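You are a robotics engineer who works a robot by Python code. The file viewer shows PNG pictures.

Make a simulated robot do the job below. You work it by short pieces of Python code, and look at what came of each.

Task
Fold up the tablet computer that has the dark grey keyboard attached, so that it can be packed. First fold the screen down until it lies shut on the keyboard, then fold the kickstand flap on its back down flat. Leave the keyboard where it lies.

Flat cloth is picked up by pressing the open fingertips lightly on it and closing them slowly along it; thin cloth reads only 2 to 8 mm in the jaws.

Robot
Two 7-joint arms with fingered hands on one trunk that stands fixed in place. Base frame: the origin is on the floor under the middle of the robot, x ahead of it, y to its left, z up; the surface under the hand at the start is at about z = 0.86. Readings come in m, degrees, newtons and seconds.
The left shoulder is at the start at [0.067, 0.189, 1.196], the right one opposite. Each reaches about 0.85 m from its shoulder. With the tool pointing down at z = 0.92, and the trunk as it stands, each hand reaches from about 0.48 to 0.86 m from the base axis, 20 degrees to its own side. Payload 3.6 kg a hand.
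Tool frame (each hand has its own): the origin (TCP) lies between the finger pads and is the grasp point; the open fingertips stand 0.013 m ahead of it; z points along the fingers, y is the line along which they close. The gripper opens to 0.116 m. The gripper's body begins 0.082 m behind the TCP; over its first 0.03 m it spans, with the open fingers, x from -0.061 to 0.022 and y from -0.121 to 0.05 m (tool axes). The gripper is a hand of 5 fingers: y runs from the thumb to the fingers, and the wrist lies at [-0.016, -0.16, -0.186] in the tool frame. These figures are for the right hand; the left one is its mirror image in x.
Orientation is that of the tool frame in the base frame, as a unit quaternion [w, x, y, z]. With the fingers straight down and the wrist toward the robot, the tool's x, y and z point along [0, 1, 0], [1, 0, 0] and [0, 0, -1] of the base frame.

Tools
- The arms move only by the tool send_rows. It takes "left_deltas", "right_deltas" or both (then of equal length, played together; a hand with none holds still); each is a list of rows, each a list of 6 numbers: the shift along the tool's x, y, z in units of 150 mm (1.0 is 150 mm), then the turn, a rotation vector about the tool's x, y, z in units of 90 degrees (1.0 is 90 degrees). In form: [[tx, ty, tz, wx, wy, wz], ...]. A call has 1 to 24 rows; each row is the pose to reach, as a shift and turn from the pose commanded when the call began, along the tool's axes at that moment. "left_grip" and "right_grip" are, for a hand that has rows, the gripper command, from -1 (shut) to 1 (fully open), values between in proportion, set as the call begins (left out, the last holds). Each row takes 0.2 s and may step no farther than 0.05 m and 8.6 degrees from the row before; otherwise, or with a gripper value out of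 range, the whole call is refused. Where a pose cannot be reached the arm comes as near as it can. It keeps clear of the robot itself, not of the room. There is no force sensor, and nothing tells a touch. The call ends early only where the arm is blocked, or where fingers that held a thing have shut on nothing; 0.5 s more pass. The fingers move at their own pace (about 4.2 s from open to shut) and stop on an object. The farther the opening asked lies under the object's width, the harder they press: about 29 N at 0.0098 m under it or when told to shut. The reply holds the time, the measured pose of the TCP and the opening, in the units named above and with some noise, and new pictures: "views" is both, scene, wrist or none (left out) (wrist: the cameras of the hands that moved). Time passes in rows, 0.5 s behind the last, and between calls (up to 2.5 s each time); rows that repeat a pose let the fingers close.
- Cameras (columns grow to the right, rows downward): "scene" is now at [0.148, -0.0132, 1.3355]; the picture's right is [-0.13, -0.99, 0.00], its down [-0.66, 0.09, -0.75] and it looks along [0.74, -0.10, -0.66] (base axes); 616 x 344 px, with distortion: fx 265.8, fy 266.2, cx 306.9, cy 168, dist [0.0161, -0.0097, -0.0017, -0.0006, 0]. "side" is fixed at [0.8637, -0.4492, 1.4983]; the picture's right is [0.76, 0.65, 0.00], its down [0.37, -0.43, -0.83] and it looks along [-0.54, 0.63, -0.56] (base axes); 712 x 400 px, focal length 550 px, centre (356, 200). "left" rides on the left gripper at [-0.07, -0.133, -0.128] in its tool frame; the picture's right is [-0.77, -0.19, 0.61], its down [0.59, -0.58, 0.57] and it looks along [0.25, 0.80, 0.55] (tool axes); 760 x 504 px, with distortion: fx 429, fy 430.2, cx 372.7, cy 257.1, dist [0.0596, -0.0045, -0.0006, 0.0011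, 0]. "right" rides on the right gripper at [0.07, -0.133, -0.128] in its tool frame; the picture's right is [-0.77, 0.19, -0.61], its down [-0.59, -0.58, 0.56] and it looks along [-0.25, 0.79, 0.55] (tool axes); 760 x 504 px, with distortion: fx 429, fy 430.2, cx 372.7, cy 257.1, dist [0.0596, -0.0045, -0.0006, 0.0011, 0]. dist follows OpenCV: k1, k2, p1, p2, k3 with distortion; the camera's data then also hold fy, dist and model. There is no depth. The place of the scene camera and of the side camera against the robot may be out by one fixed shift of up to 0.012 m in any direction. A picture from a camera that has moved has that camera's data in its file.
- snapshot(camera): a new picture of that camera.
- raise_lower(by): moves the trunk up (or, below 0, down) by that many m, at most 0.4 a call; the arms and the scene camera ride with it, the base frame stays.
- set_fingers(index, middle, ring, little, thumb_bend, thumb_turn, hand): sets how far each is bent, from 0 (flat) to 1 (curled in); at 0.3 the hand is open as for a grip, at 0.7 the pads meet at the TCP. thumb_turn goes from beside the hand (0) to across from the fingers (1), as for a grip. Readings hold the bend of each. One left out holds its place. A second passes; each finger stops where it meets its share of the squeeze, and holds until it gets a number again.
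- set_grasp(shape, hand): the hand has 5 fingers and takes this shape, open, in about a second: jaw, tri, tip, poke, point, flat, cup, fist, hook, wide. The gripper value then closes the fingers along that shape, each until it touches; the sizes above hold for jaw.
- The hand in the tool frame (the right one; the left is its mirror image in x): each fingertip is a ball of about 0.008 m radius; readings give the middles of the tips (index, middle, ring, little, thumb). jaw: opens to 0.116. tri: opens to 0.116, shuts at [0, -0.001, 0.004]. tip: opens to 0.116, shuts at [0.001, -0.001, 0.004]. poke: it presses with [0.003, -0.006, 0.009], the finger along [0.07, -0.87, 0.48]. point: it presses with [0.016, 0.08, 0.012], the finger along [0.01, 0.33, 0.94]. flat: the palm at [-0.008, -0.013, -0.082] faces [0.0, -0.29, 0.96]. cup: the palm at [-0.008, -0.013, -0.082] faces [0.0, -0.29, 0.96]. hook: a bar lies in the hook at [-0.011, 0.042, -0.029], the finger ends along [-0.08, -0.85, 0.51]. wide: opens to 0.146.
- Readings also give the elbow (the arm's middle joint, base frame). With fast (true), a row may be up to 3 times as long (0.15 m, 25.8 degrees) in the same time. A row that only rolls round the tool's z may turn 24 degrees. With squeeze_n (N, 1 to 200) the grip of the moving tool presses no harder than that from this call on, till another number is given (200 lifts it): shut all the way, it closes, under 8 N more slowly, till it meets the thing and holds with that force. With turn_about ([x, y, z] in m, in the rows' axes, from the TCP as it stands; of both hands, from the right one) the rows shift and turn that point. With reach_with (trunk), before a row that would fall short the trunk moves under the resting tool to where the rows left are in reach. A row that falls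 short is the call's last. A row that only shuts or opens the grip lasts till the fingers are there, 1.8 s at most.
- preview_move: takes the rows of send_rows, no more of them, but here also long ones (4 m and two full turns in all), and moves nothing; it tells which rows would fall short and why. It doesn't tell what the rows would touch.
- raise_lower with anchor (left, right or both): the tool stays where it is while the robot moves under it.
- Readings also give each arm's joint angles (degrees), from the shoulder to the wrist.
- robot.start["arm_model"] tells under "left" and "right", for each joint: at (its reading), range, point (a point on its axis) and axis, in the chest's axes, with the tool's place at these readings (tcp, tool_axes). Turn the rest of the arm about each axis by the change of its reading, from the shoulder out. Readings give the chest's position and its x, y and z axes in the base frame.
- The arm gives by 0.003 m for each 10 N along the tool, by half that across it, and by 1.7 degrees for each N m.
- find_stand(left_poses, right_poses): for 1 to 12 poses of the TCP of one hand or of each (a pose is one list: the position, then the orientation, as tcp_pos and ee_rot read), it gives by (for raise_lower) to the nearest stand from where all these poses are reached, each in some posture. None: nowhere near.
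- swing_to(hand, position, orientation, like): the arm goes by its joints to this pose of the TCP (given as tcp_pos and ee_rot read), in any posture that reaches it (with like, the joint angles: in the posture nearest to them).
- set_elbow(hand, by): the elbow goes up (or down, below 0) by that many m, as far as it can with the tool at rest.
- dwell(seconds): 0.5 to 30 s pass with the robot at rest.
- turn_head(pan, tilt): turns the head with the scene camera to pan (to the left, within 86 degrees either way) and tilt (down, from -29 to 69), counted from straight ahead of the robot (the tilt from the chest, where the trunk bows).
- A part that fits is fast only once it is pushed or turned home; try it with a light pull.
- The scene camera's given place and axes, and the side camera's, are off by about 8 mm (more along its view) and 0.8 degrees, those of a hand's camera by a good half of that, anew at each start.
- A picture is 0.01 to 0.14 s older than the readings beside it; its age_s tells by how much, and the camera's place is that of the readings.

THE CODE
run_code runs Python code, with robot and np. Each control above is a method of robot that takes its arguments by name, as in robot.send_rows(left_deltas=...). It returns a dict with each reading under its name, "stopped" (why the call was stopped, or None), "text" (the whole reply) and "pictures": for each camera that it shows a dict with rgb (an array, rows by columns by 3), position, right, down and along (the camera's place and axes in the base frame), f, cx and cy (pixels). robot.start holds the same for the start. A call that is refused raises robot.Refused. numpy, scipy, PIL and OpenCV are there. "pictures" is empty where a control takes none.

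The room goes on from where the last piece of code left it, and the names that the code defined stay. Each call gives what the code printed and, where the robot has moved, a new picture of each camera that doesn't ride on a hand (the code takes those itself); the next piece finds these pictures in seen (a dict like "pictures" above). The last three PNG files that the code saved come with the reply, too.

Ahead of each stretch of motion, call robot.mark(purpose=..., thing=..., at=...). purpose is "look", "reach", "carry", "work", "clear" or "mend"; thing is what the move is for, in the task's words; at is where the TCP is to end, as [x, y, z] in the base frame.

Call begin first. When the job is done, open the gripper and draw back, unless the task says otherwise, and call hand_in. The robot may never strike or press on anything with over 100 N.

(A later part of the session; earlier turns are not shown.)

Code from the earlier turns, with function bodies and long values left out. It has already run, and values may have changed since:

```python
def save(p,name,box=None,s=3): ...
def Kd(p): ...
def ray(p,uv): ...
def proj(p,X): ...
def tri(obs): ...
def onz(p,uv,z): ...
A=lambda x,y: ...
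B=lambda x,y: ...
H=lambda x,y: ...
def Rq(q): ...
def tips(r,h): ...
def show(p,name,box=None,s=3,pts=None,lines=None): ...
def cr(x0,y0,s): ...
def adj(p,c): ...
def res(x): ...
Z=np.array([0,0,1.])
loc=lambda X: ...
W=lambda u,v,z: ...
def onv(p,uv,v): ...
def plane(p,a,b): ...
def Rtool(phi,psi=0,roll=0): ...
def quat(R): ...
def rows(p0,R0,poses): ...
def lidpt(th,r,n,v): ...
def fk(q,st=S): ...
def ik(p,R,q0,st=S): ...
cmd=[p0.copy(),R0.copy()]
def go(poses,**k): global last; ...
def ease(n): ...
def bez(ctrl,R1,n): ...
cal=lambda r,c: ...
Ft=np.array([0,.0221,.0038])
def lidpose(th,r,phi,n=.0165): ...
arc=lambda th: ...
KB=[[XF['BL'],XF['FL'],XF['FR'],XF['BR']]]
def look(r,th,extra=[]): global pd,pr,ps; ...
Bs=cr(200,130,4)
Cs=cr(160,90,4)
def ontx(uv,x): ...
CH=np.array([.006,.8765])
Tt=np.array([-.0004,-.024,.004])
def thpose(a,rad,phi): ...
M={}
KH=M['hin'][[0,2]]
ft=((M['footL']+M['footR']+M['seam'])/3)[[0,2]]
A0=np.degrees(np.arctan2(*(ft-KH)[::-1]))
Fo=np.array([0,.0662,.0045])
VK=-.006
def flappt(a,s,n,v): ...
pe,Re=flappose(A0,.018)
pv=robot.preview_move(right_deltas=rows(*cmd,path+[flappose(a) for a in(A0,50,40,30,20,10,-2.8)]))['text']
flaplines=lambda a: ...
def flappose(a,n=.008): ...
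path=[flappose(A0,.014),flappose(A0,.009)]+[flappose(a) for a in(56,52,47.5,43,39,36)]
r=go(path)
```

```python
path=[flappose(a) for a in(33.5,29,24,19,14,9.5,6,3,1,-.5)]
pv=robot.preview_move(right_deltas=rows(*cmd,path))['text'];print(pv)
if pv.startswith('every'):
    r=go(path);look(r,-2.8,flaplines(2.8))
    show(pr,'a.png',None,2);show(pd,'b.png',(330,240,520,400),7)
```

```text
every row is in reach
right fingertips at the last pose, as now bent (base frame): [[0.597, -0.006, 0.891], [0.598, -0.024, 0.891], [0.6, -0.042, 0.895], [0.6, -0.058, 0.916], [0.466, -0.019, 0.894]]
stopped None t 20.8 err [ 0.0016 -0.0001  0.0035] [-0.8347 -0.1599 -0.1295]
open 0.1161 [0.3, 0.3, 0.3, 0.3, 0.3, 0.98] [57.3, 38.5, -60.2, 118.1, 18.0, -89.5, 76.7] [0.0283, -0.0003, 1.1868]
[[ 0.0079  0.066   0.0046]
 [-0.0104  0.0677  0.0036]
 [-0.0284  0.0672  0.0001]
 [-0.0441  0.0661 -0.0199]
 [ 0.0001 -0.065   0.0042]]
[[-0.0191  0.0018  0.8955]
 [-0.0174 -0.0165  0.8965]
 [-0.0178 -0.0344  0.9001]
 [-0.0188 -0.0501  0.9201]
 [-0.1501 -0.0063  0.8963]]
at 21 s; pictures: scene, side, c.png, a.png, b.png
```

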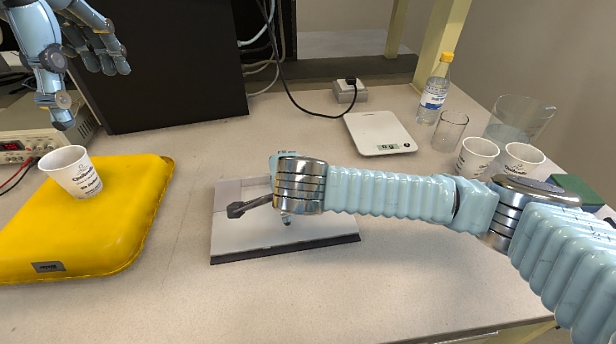

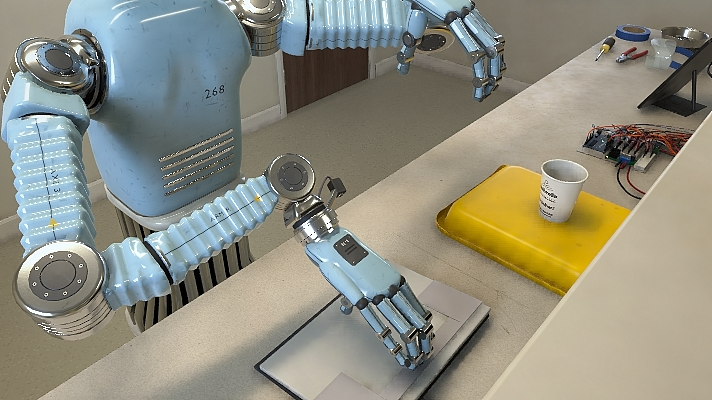

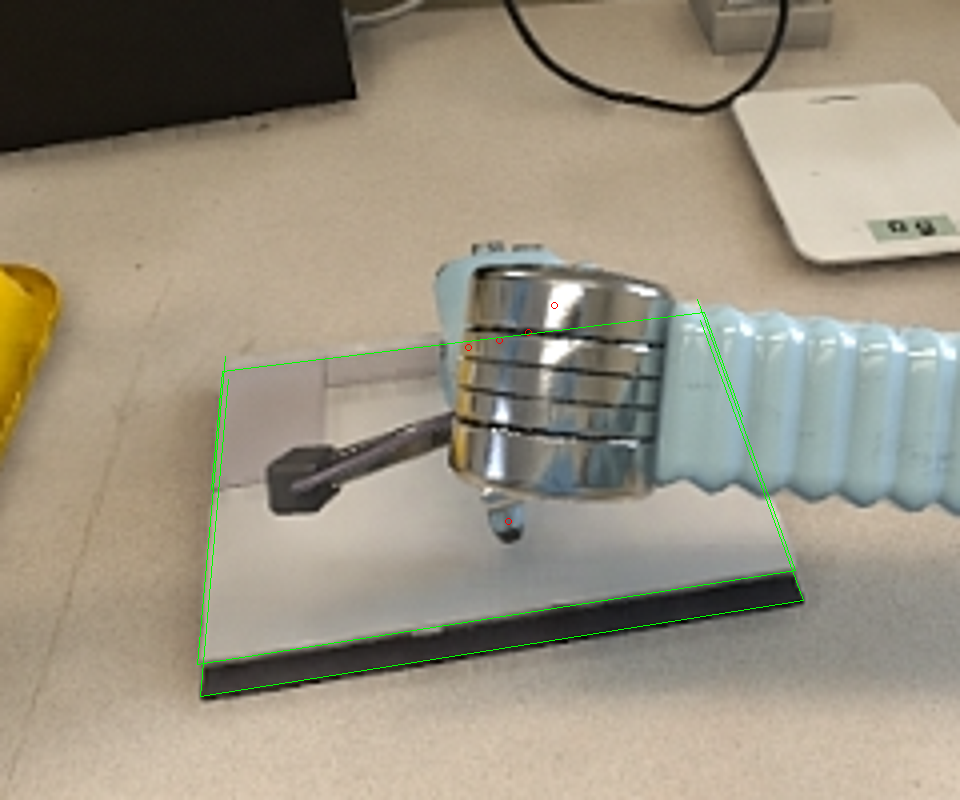

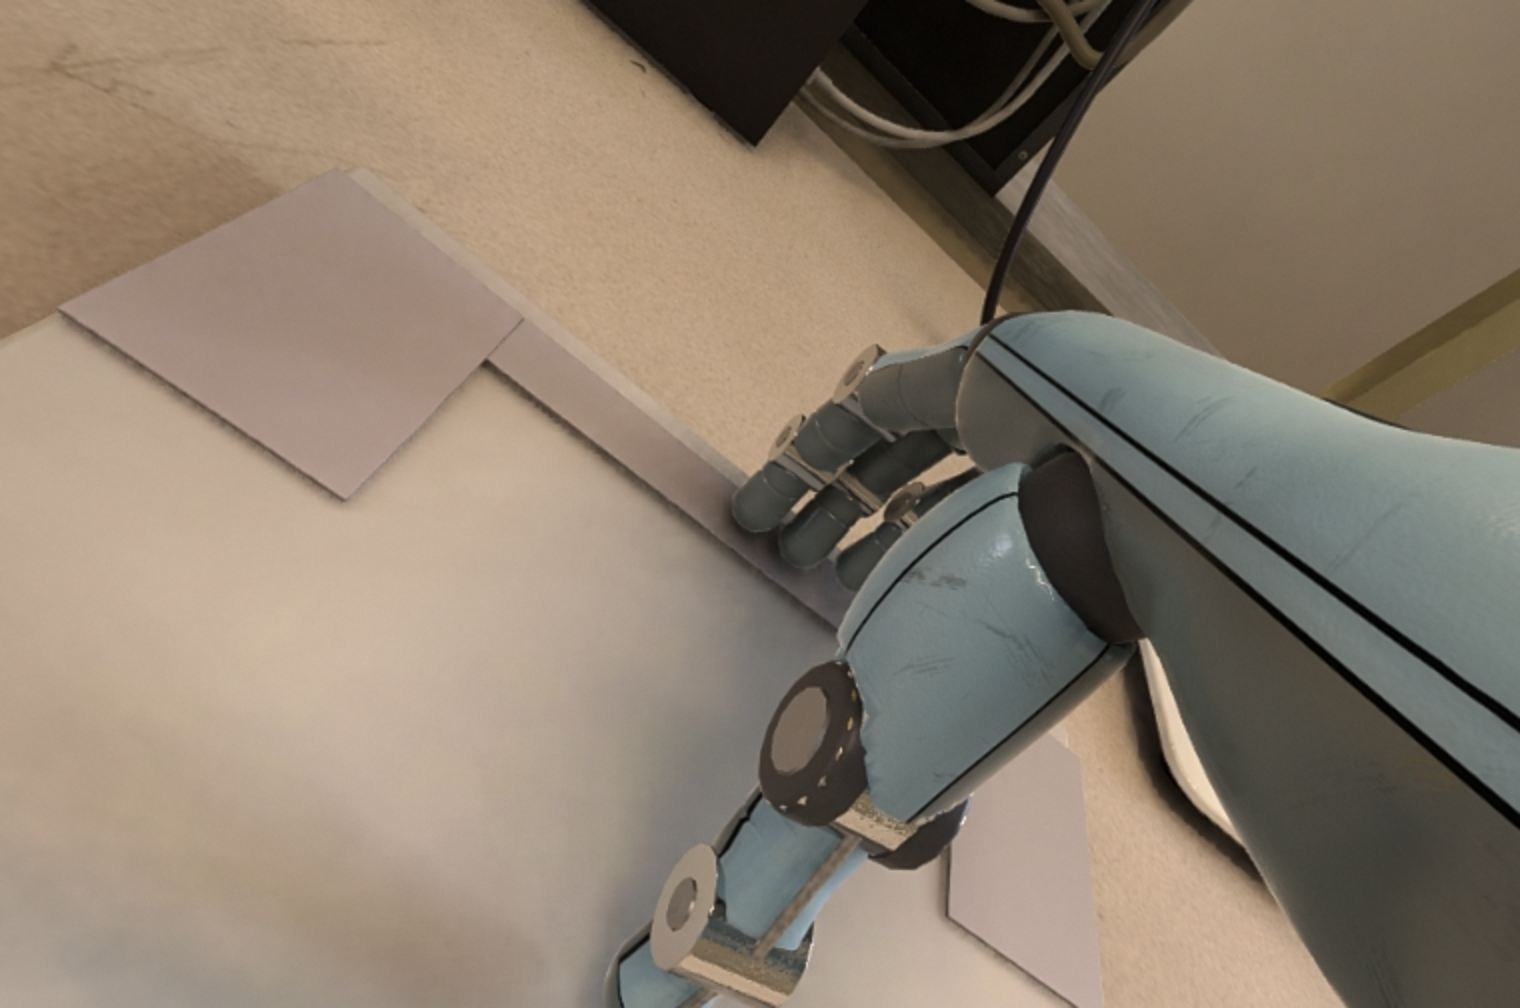

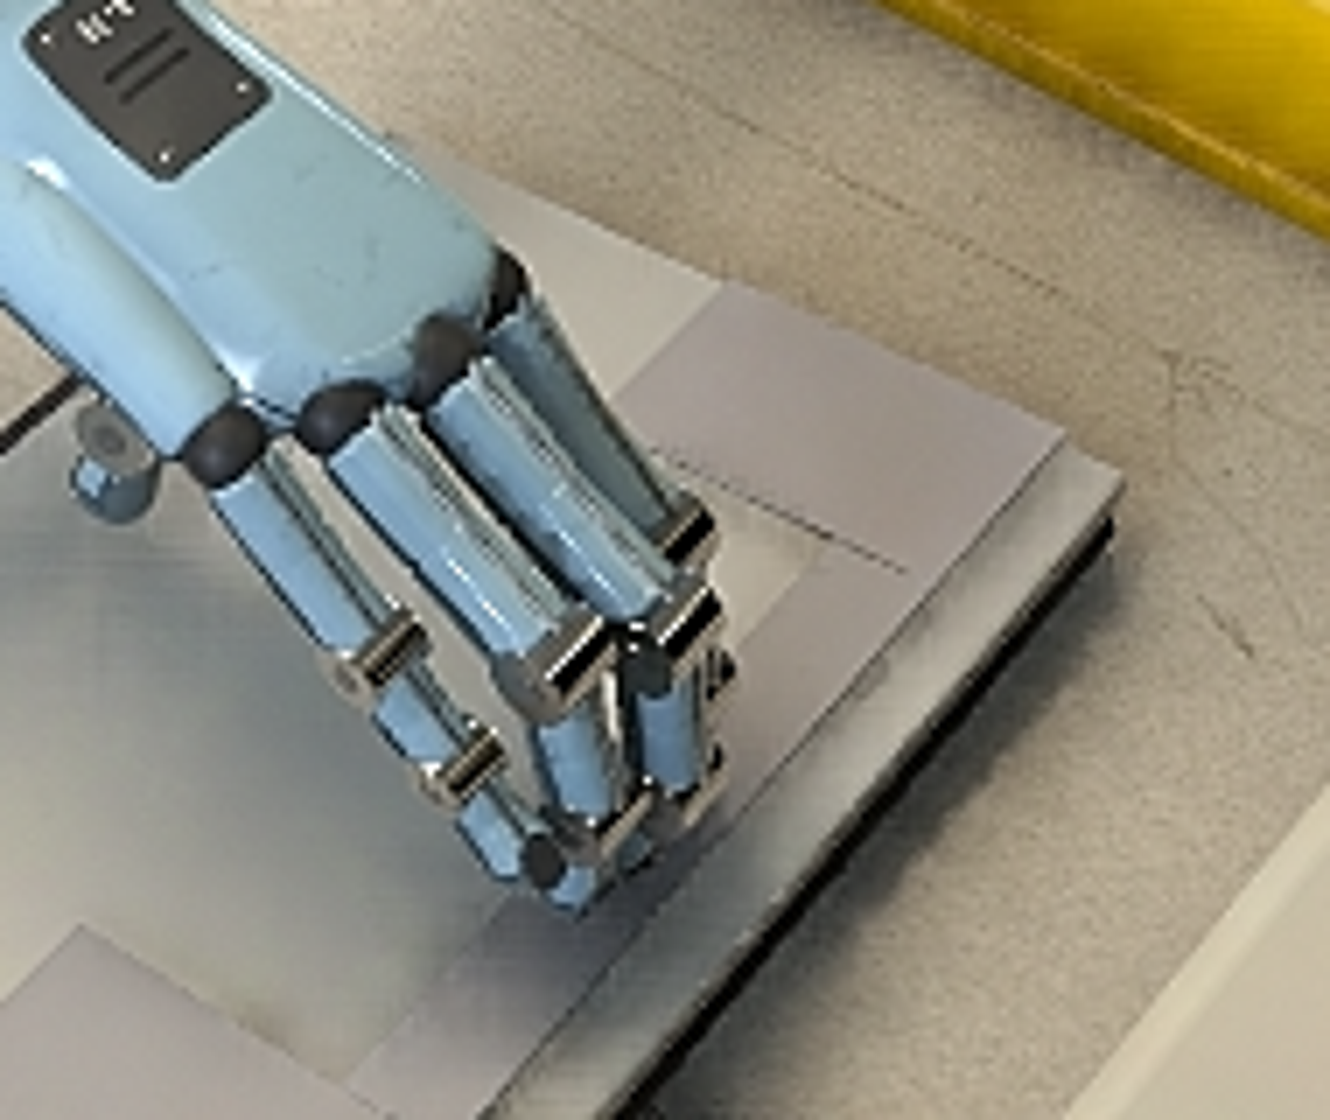

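```python
def avgpic(c,n=6):
    sn=[robot.snapshot(camera=c) for i in range(n)];a=cal(sn[0],c);a['rgb']=np.mean([s['pictures'][c]['rgb'] for s in sn],0).astype(np.uint8);return a
ad=avgpic('side');ar=avgpic('right');al=avgpic('left')
show(ad,'a.png',(375,250,500,335),12)
show(ar,'b.png',(0,60,290,270),5)
show(al,'c.png',(500,300,760,504),5)
for n,o in dict(footL=[(ad,cr(330,240,7)(1064,430)),(ar,H(336,166))],hinL=[(ad,cr(330,240,7)(728,281)),(ar,H(59,308))],lidc=[(ad,cr(330,240,7)(1120,472)),(ar,H(362,166))]).items():
    X,e=tri(o);print(n,loc(X),e)
```

```text
footL [-0.0067  0.1437  0.8878] [0.0015, 0.0015]
hinL [-0.0922  0.1431  0.8825] [0.0016, 0.0016]
lidc [0.0075 0.1434 0.8839] [0.0018, 0.0018]
at 21 s; pictures: a.png, b.png, c.png
```

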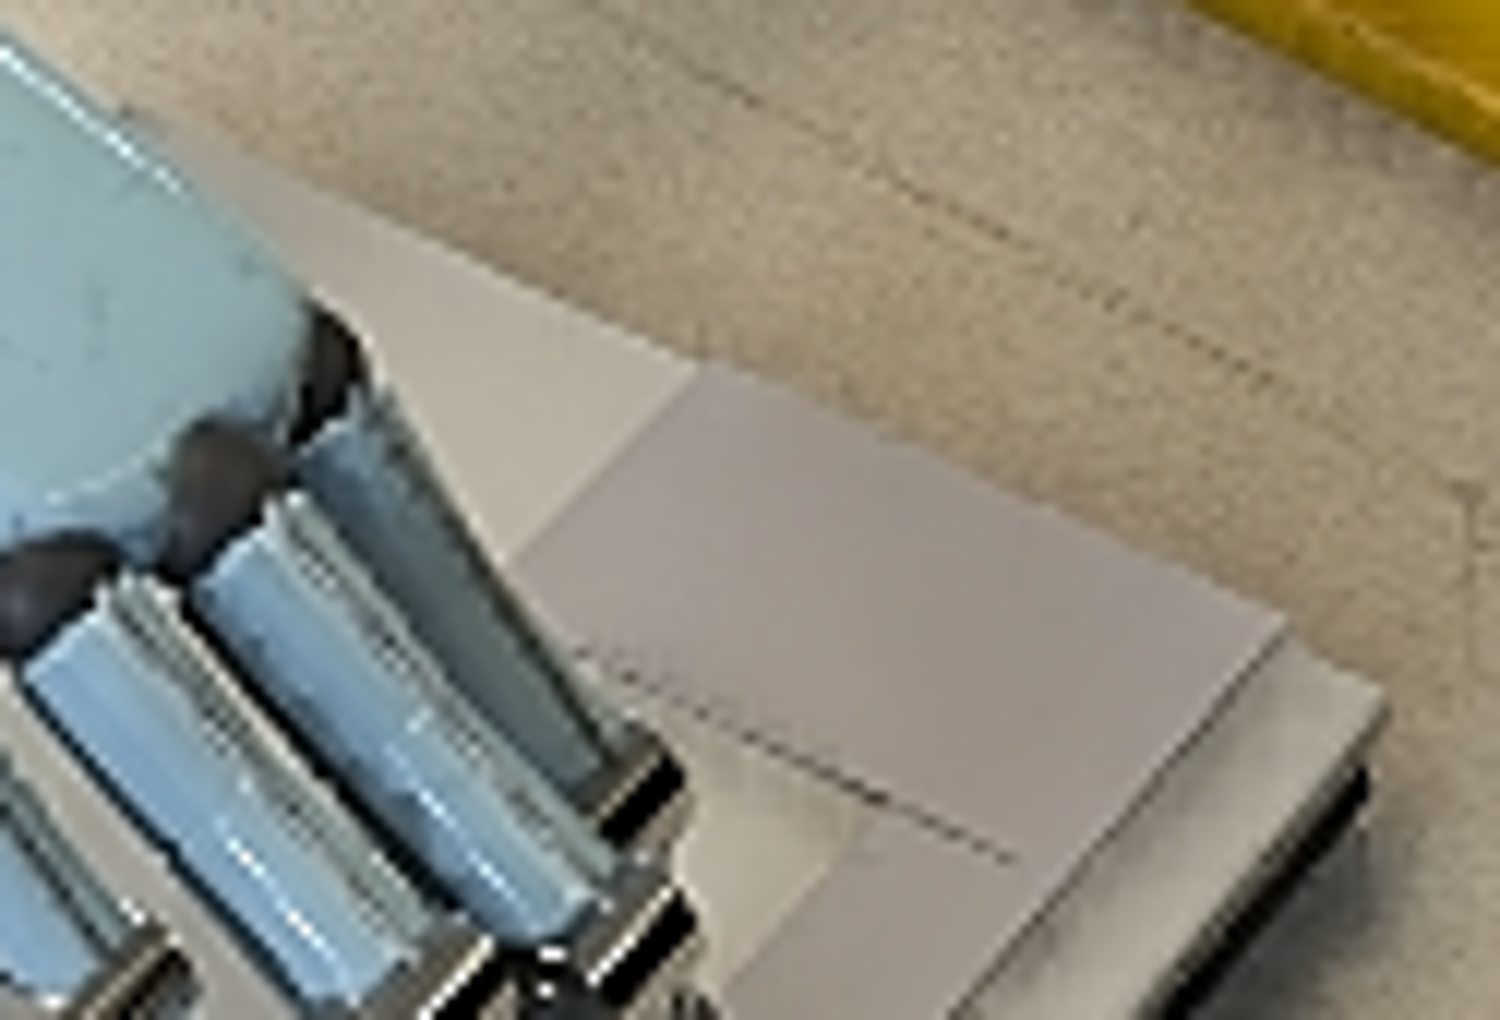

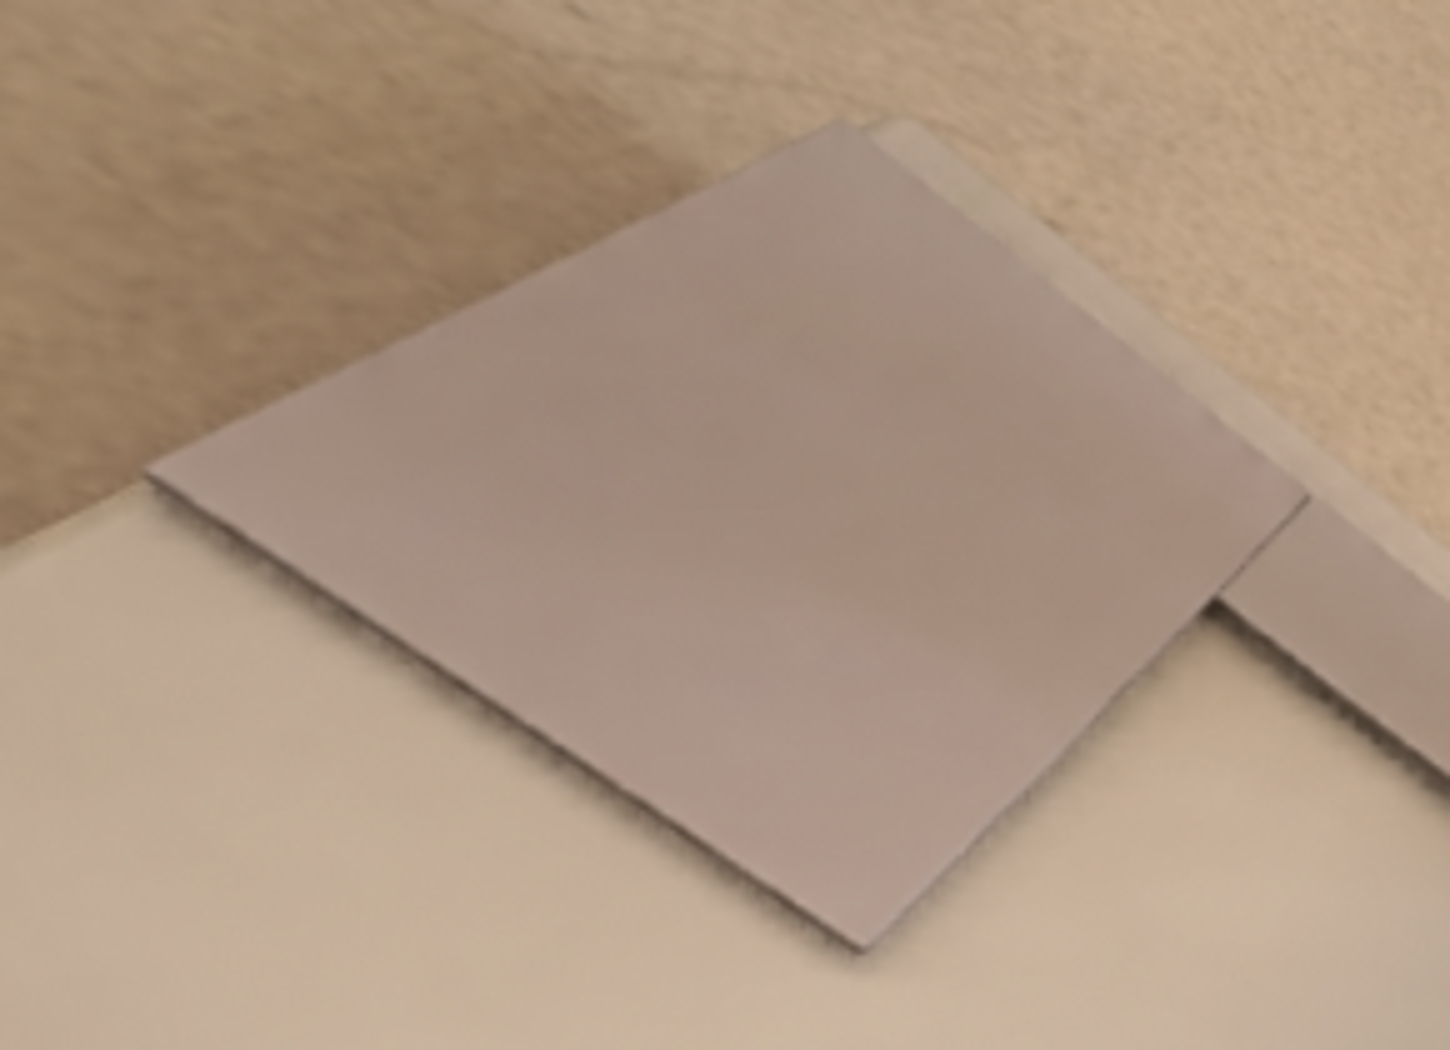

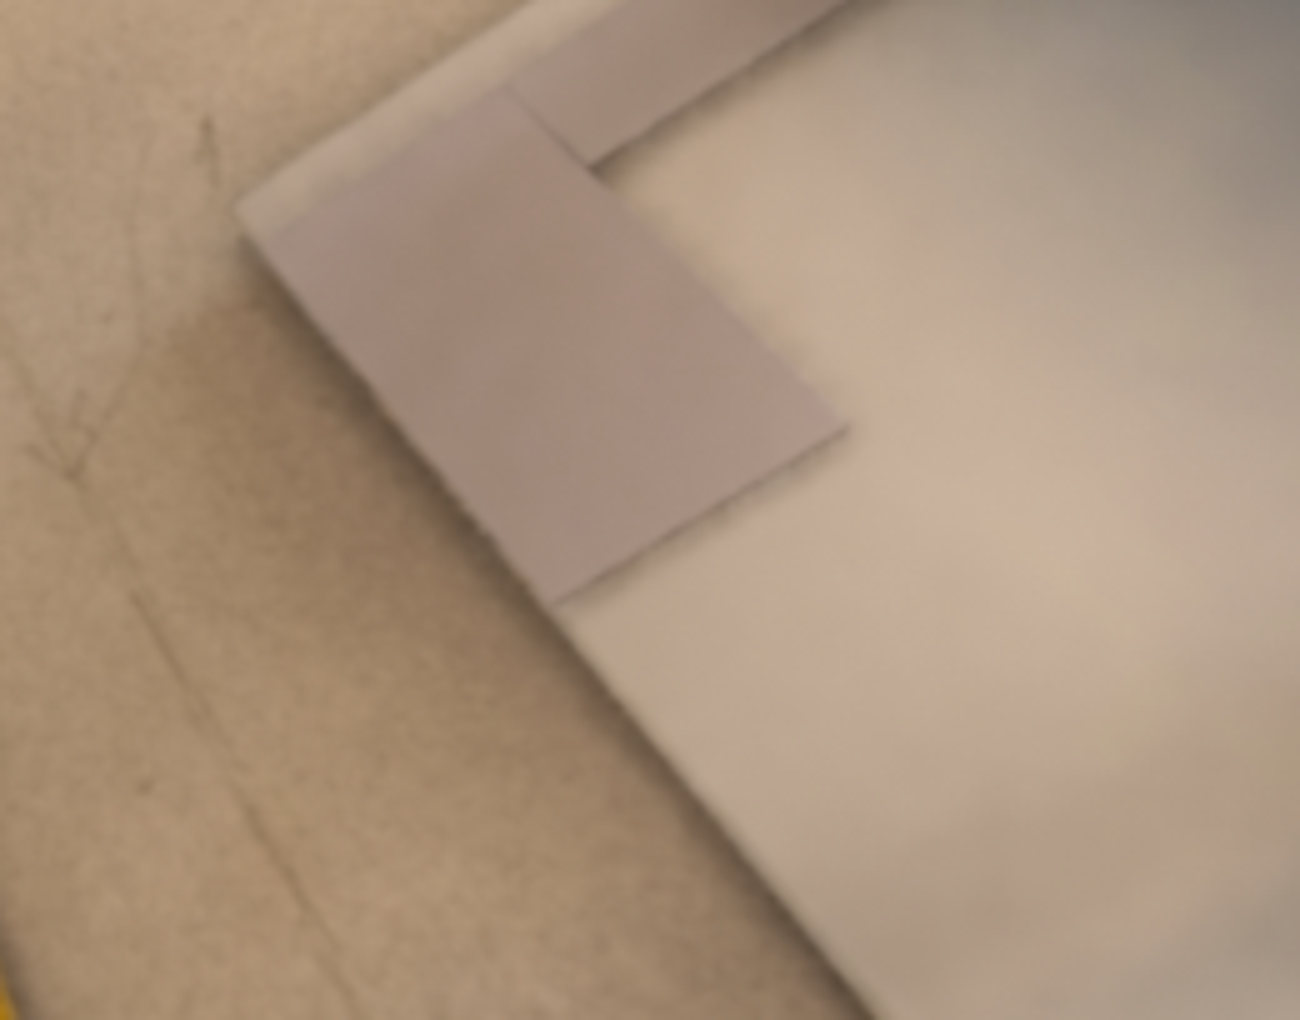

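```python
path=[(cmd[0]-Z*d,cmd[1]) for d in(.0015,.003)]
robot.mark(purpose='work',thing='kickstand flap',at=list(map(float,path[-1][0])))
r=go(path)
ad2=avgpic('side');ar2=avgpic('right')
show(ad2,'a.png',(375,250,500,335),12)
show(ar2,'b.png',(0,60,290,270),5)
```

```text
stopped None t 21.4 err [0.0018 0.0004 0.0052] [-1.162  -0.0058 -0.2928]
open 0.1149 [0.3, 0.3, 0.3, 0.3, 0.3, 0.98] [57.1, 38.5, -60.3, 117.9, 17.4, -89.1, 76.8] [0.0279, -0.0003, 1.1869]
[[ 0.0079  0.066   0.0046]
 [-0.0099  0.0655  0.0046]
 [-0.0284  0.0672  0.0001]
 [-0.0441  0.0661 -0.0199]
 [ 0.0001 -0.065   0.0042]]
[[-0.0189  0.0025  0.8946]
 [-0.0193 -0.0153  0.8946]
 [-0.0175 -0.0338  0.8991]
 [-0.0186 -0.0495  0.9191]
 [-0.1499 -0.0059  0.8946]]
at 21 s; pictures: scene, side, a.png, b.png
```

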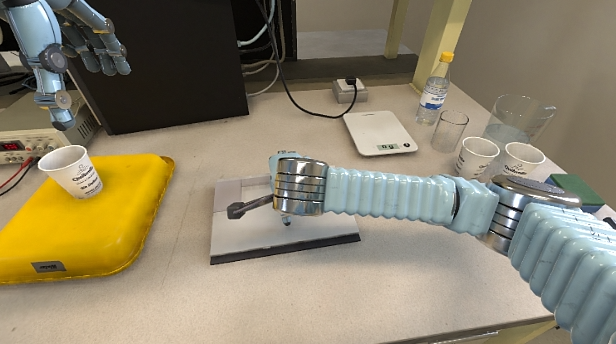

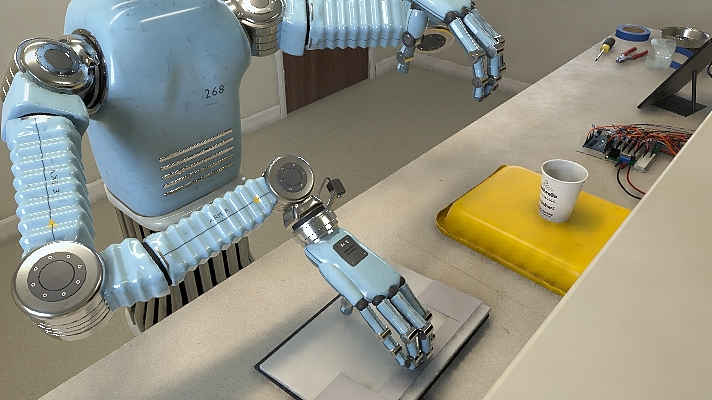

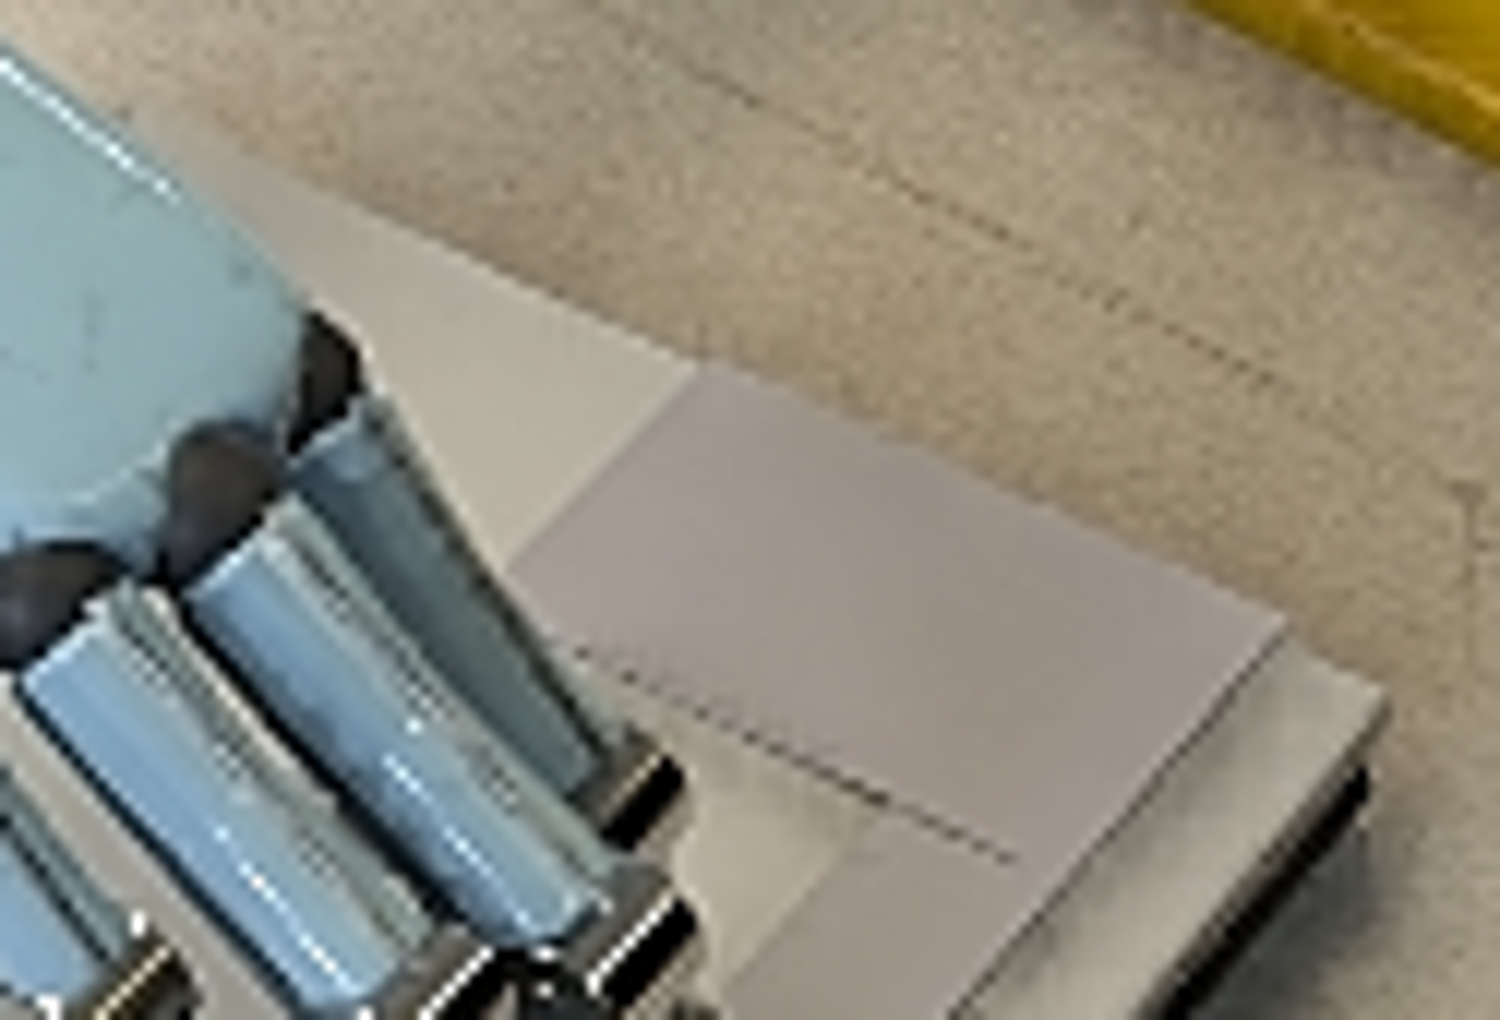

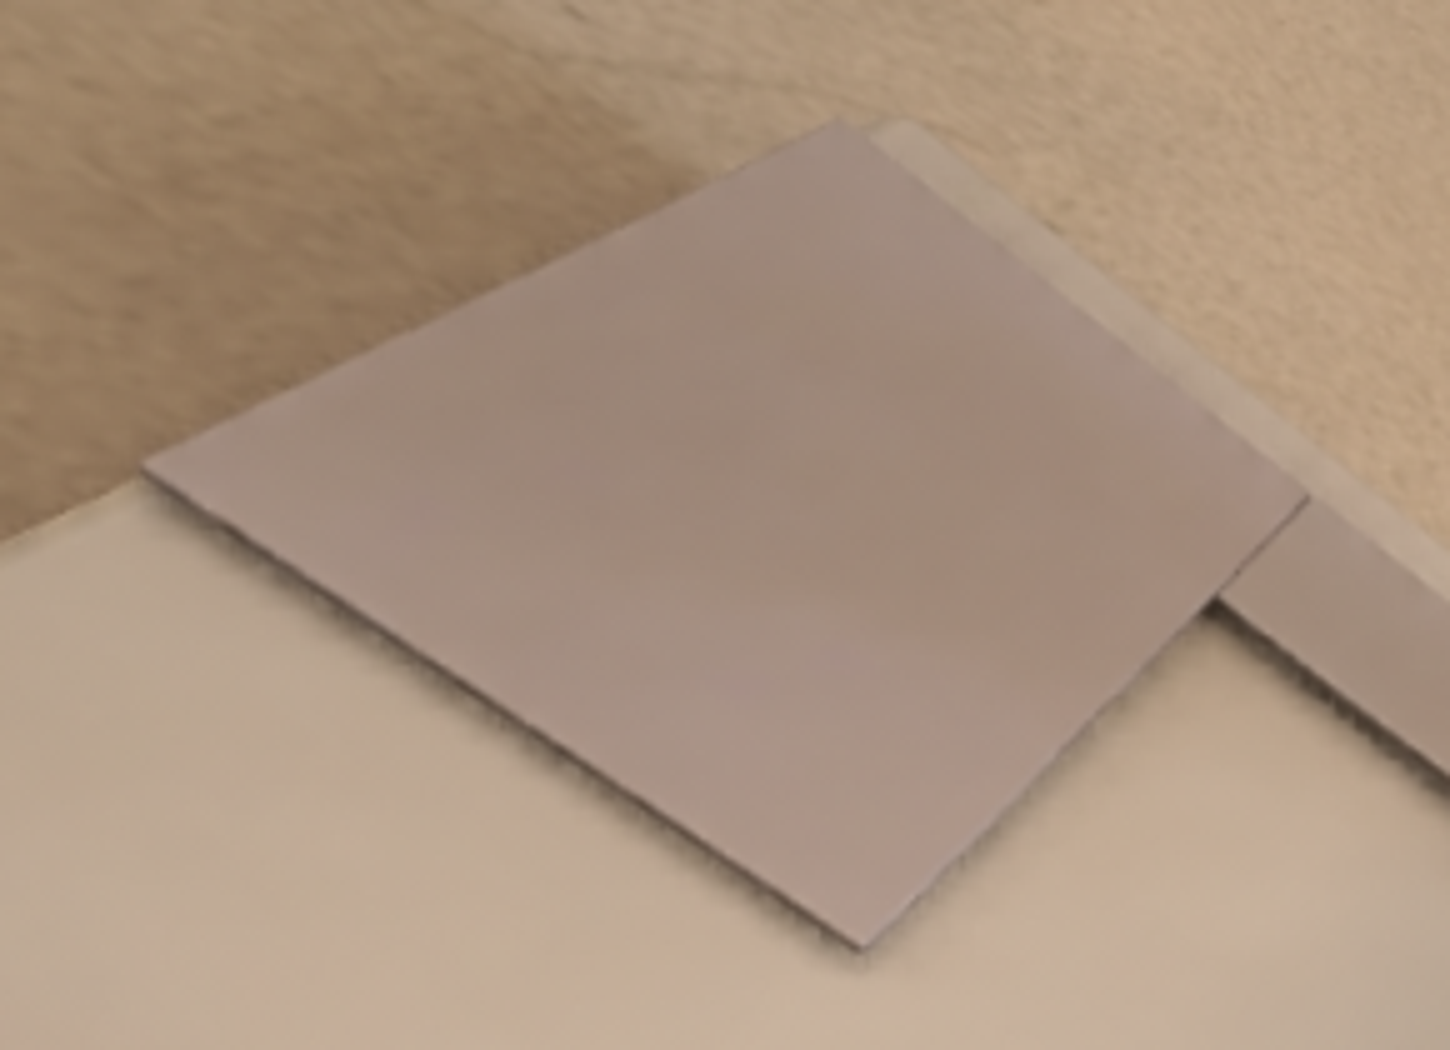

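```python
pe=np.array([.495,-.17,1.08])
path=bez([cmd[0]+Z*.13,pe],Rtool(0),10)
pv=robot.preview_move(right_deltas=rows(*cmd,path))['text'];print(pv)
if pv.startswith('every'):
    robot.mark(purpose='clear',thing='folded tablet computer',at=list(map(float,pe)))
    r=go(path)
    ad3=avgpic('side');as3=avgpic('scene')
    show(ad3,'a.png',(240,240,510,400),6)
    show(as3,'b.png',None,2.5,None,KB)
    show(ad3,'c.png',(375,250,500,335),12)
```

```text
every row is in reach
right fingertips at the last pose, as now bent (base frame): [[0.561, -0.16, 1.076], [0.561, -0.178, 1.076], [0.564, -0.195, 1.08], [0.563, -0.211, 1.1], [0.43, -0.173, 1.076]]
stopped None t 24.0 err [ 0.0004 -0.0001  0.0009] [-0.0794 -0.0826  0.1932]
open 0.1071 [0.3, 0.3, 0.3, 0.3, 0.36, 0.98] [56.8, 70.7, -27.9, 135.9, 54.8, -91.4, 65.0] [0.0271, 0.0003, 1.188]
[[ 0.0079  0.066   0.0046]
 [-0.0104  0.064   0.0048]
 [-0.0284  0.0672  0.0001]
 [-0.0441  0.0661 -0.0199]
 [-0.0004 -0.0664  0.0035]]
[[-0.063  -0.1506  1.0764]
 [-0.0651 -0.1689  1.0762]
 [-0.0619 -0.1869  1.0809]
 [-0.0631 -0.2026  1.101 ]
 [-0.1954 -0.1584  1.0773]]
at 28 s; pictures: scene, side, a.png, b.png, c.png
```

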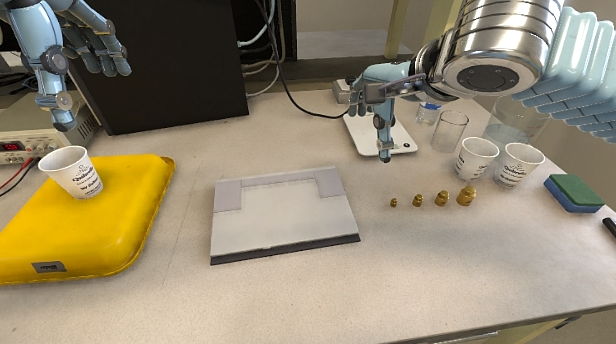

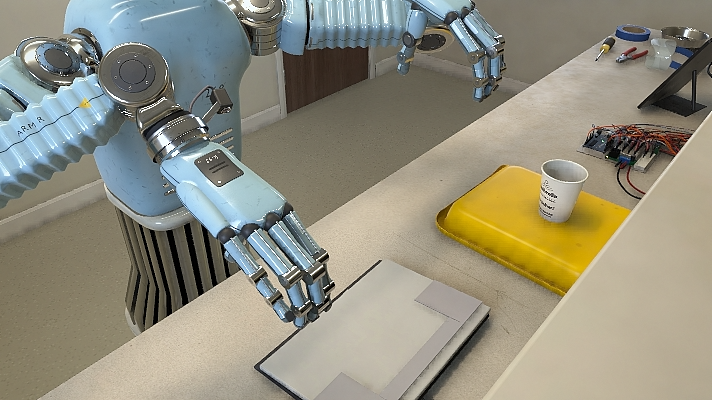

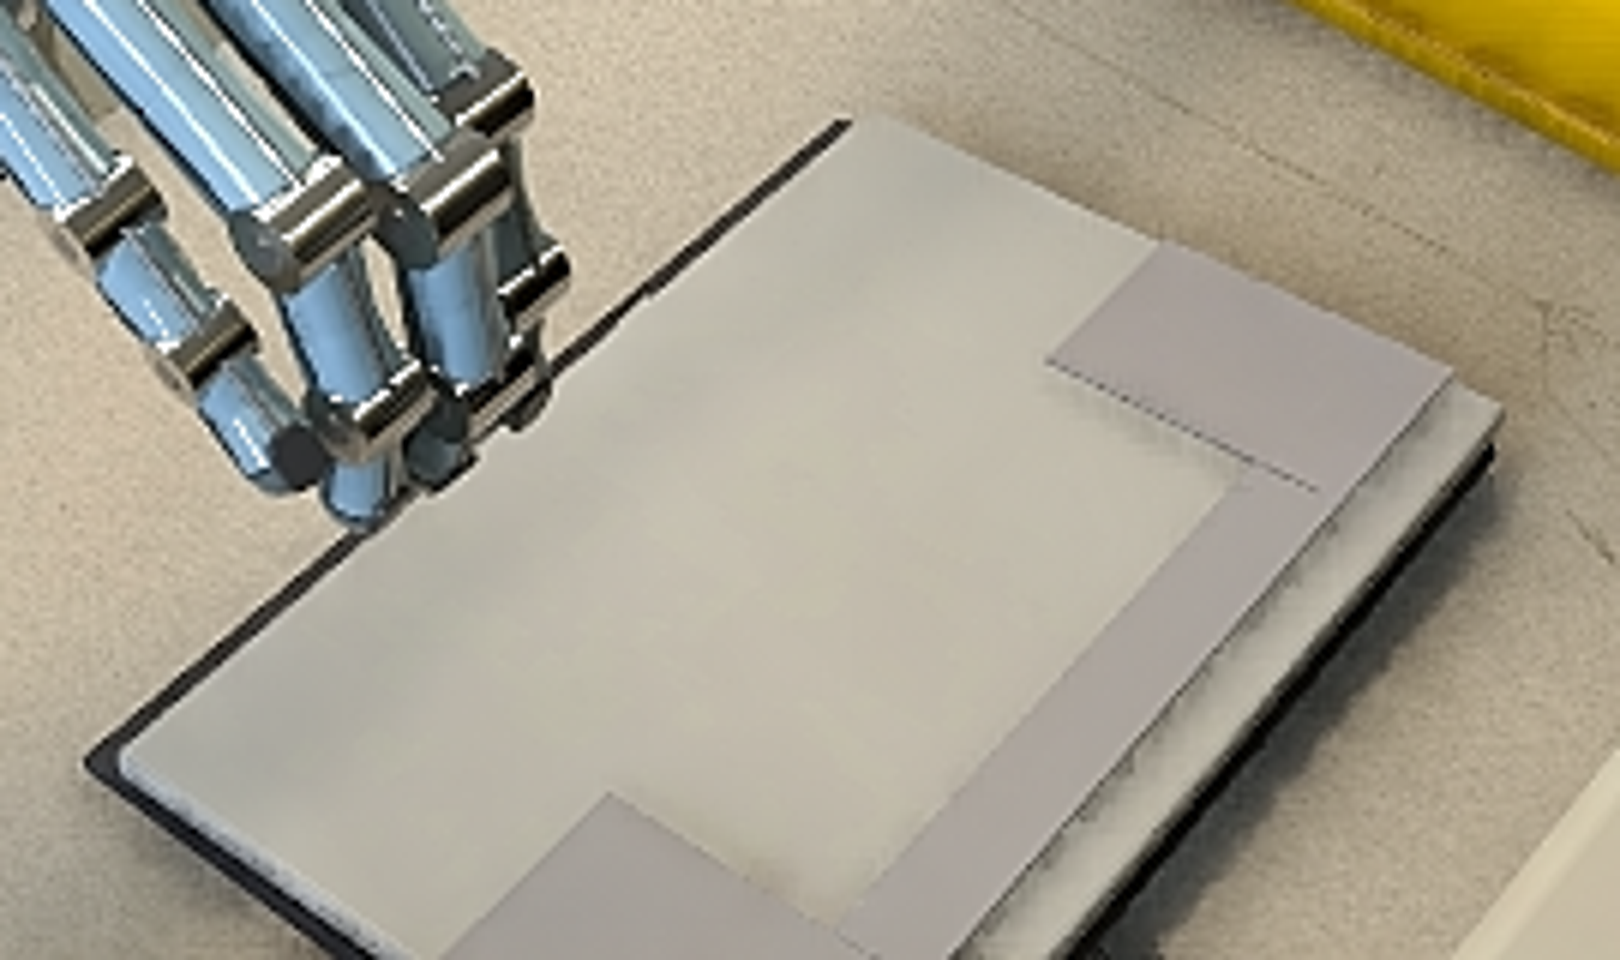

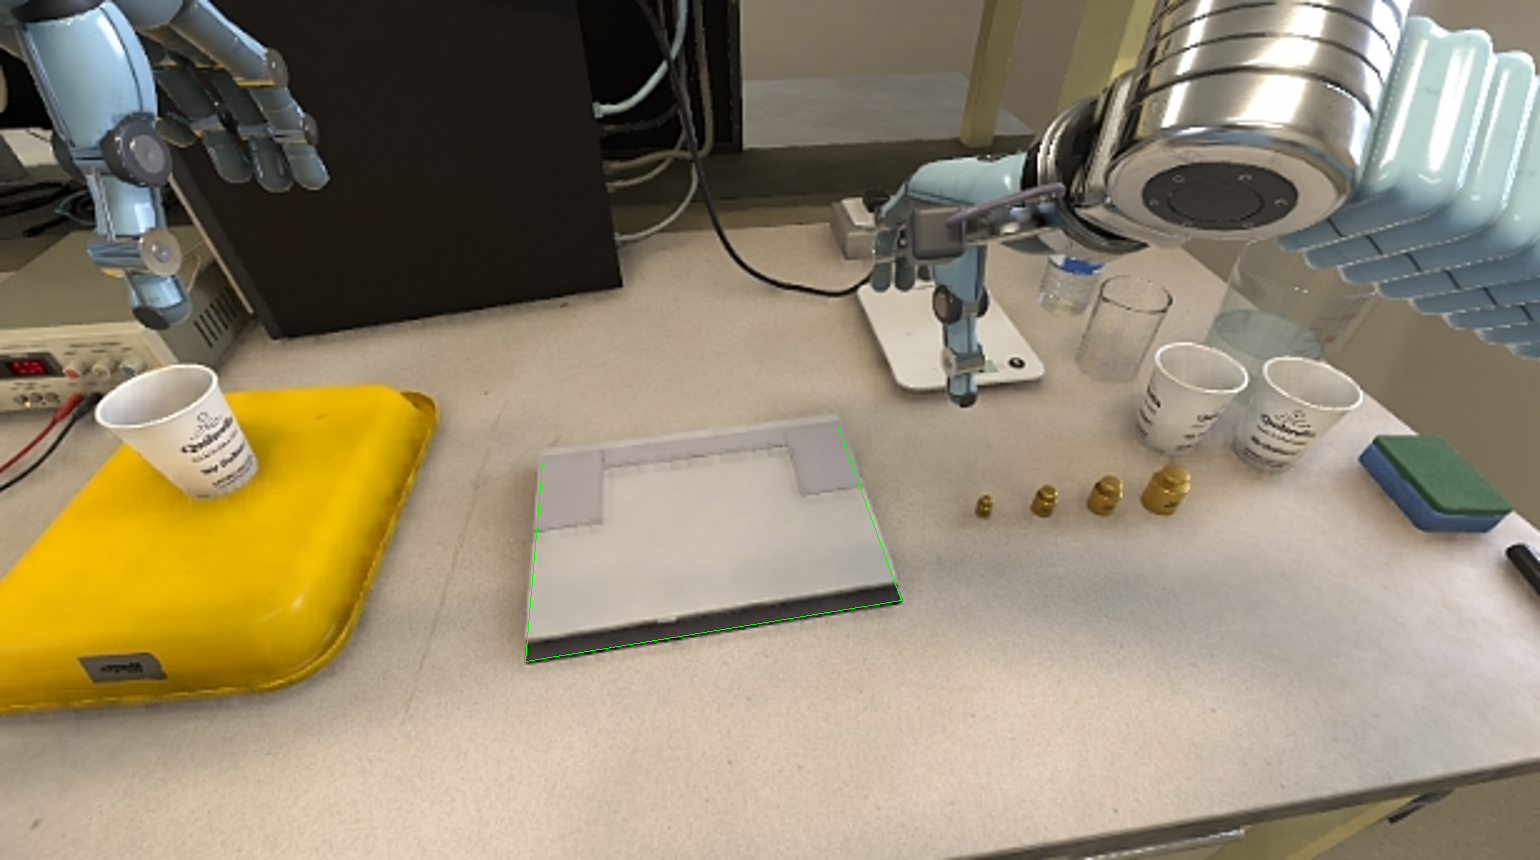

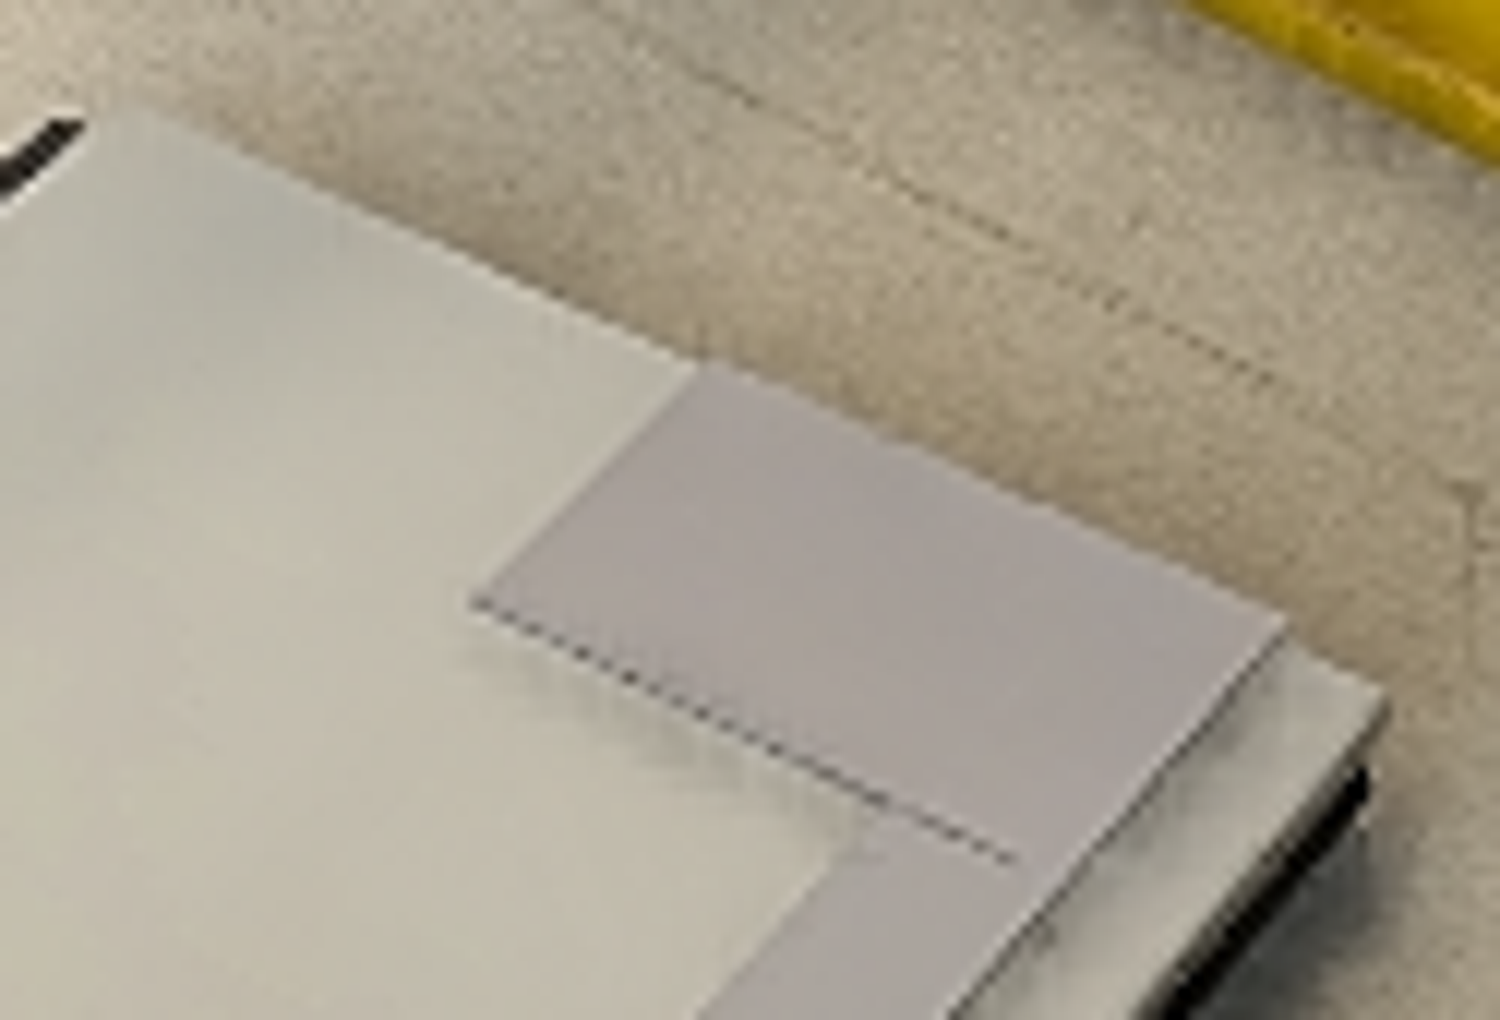

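Request:
hand_in()

```text
Handed in.
```

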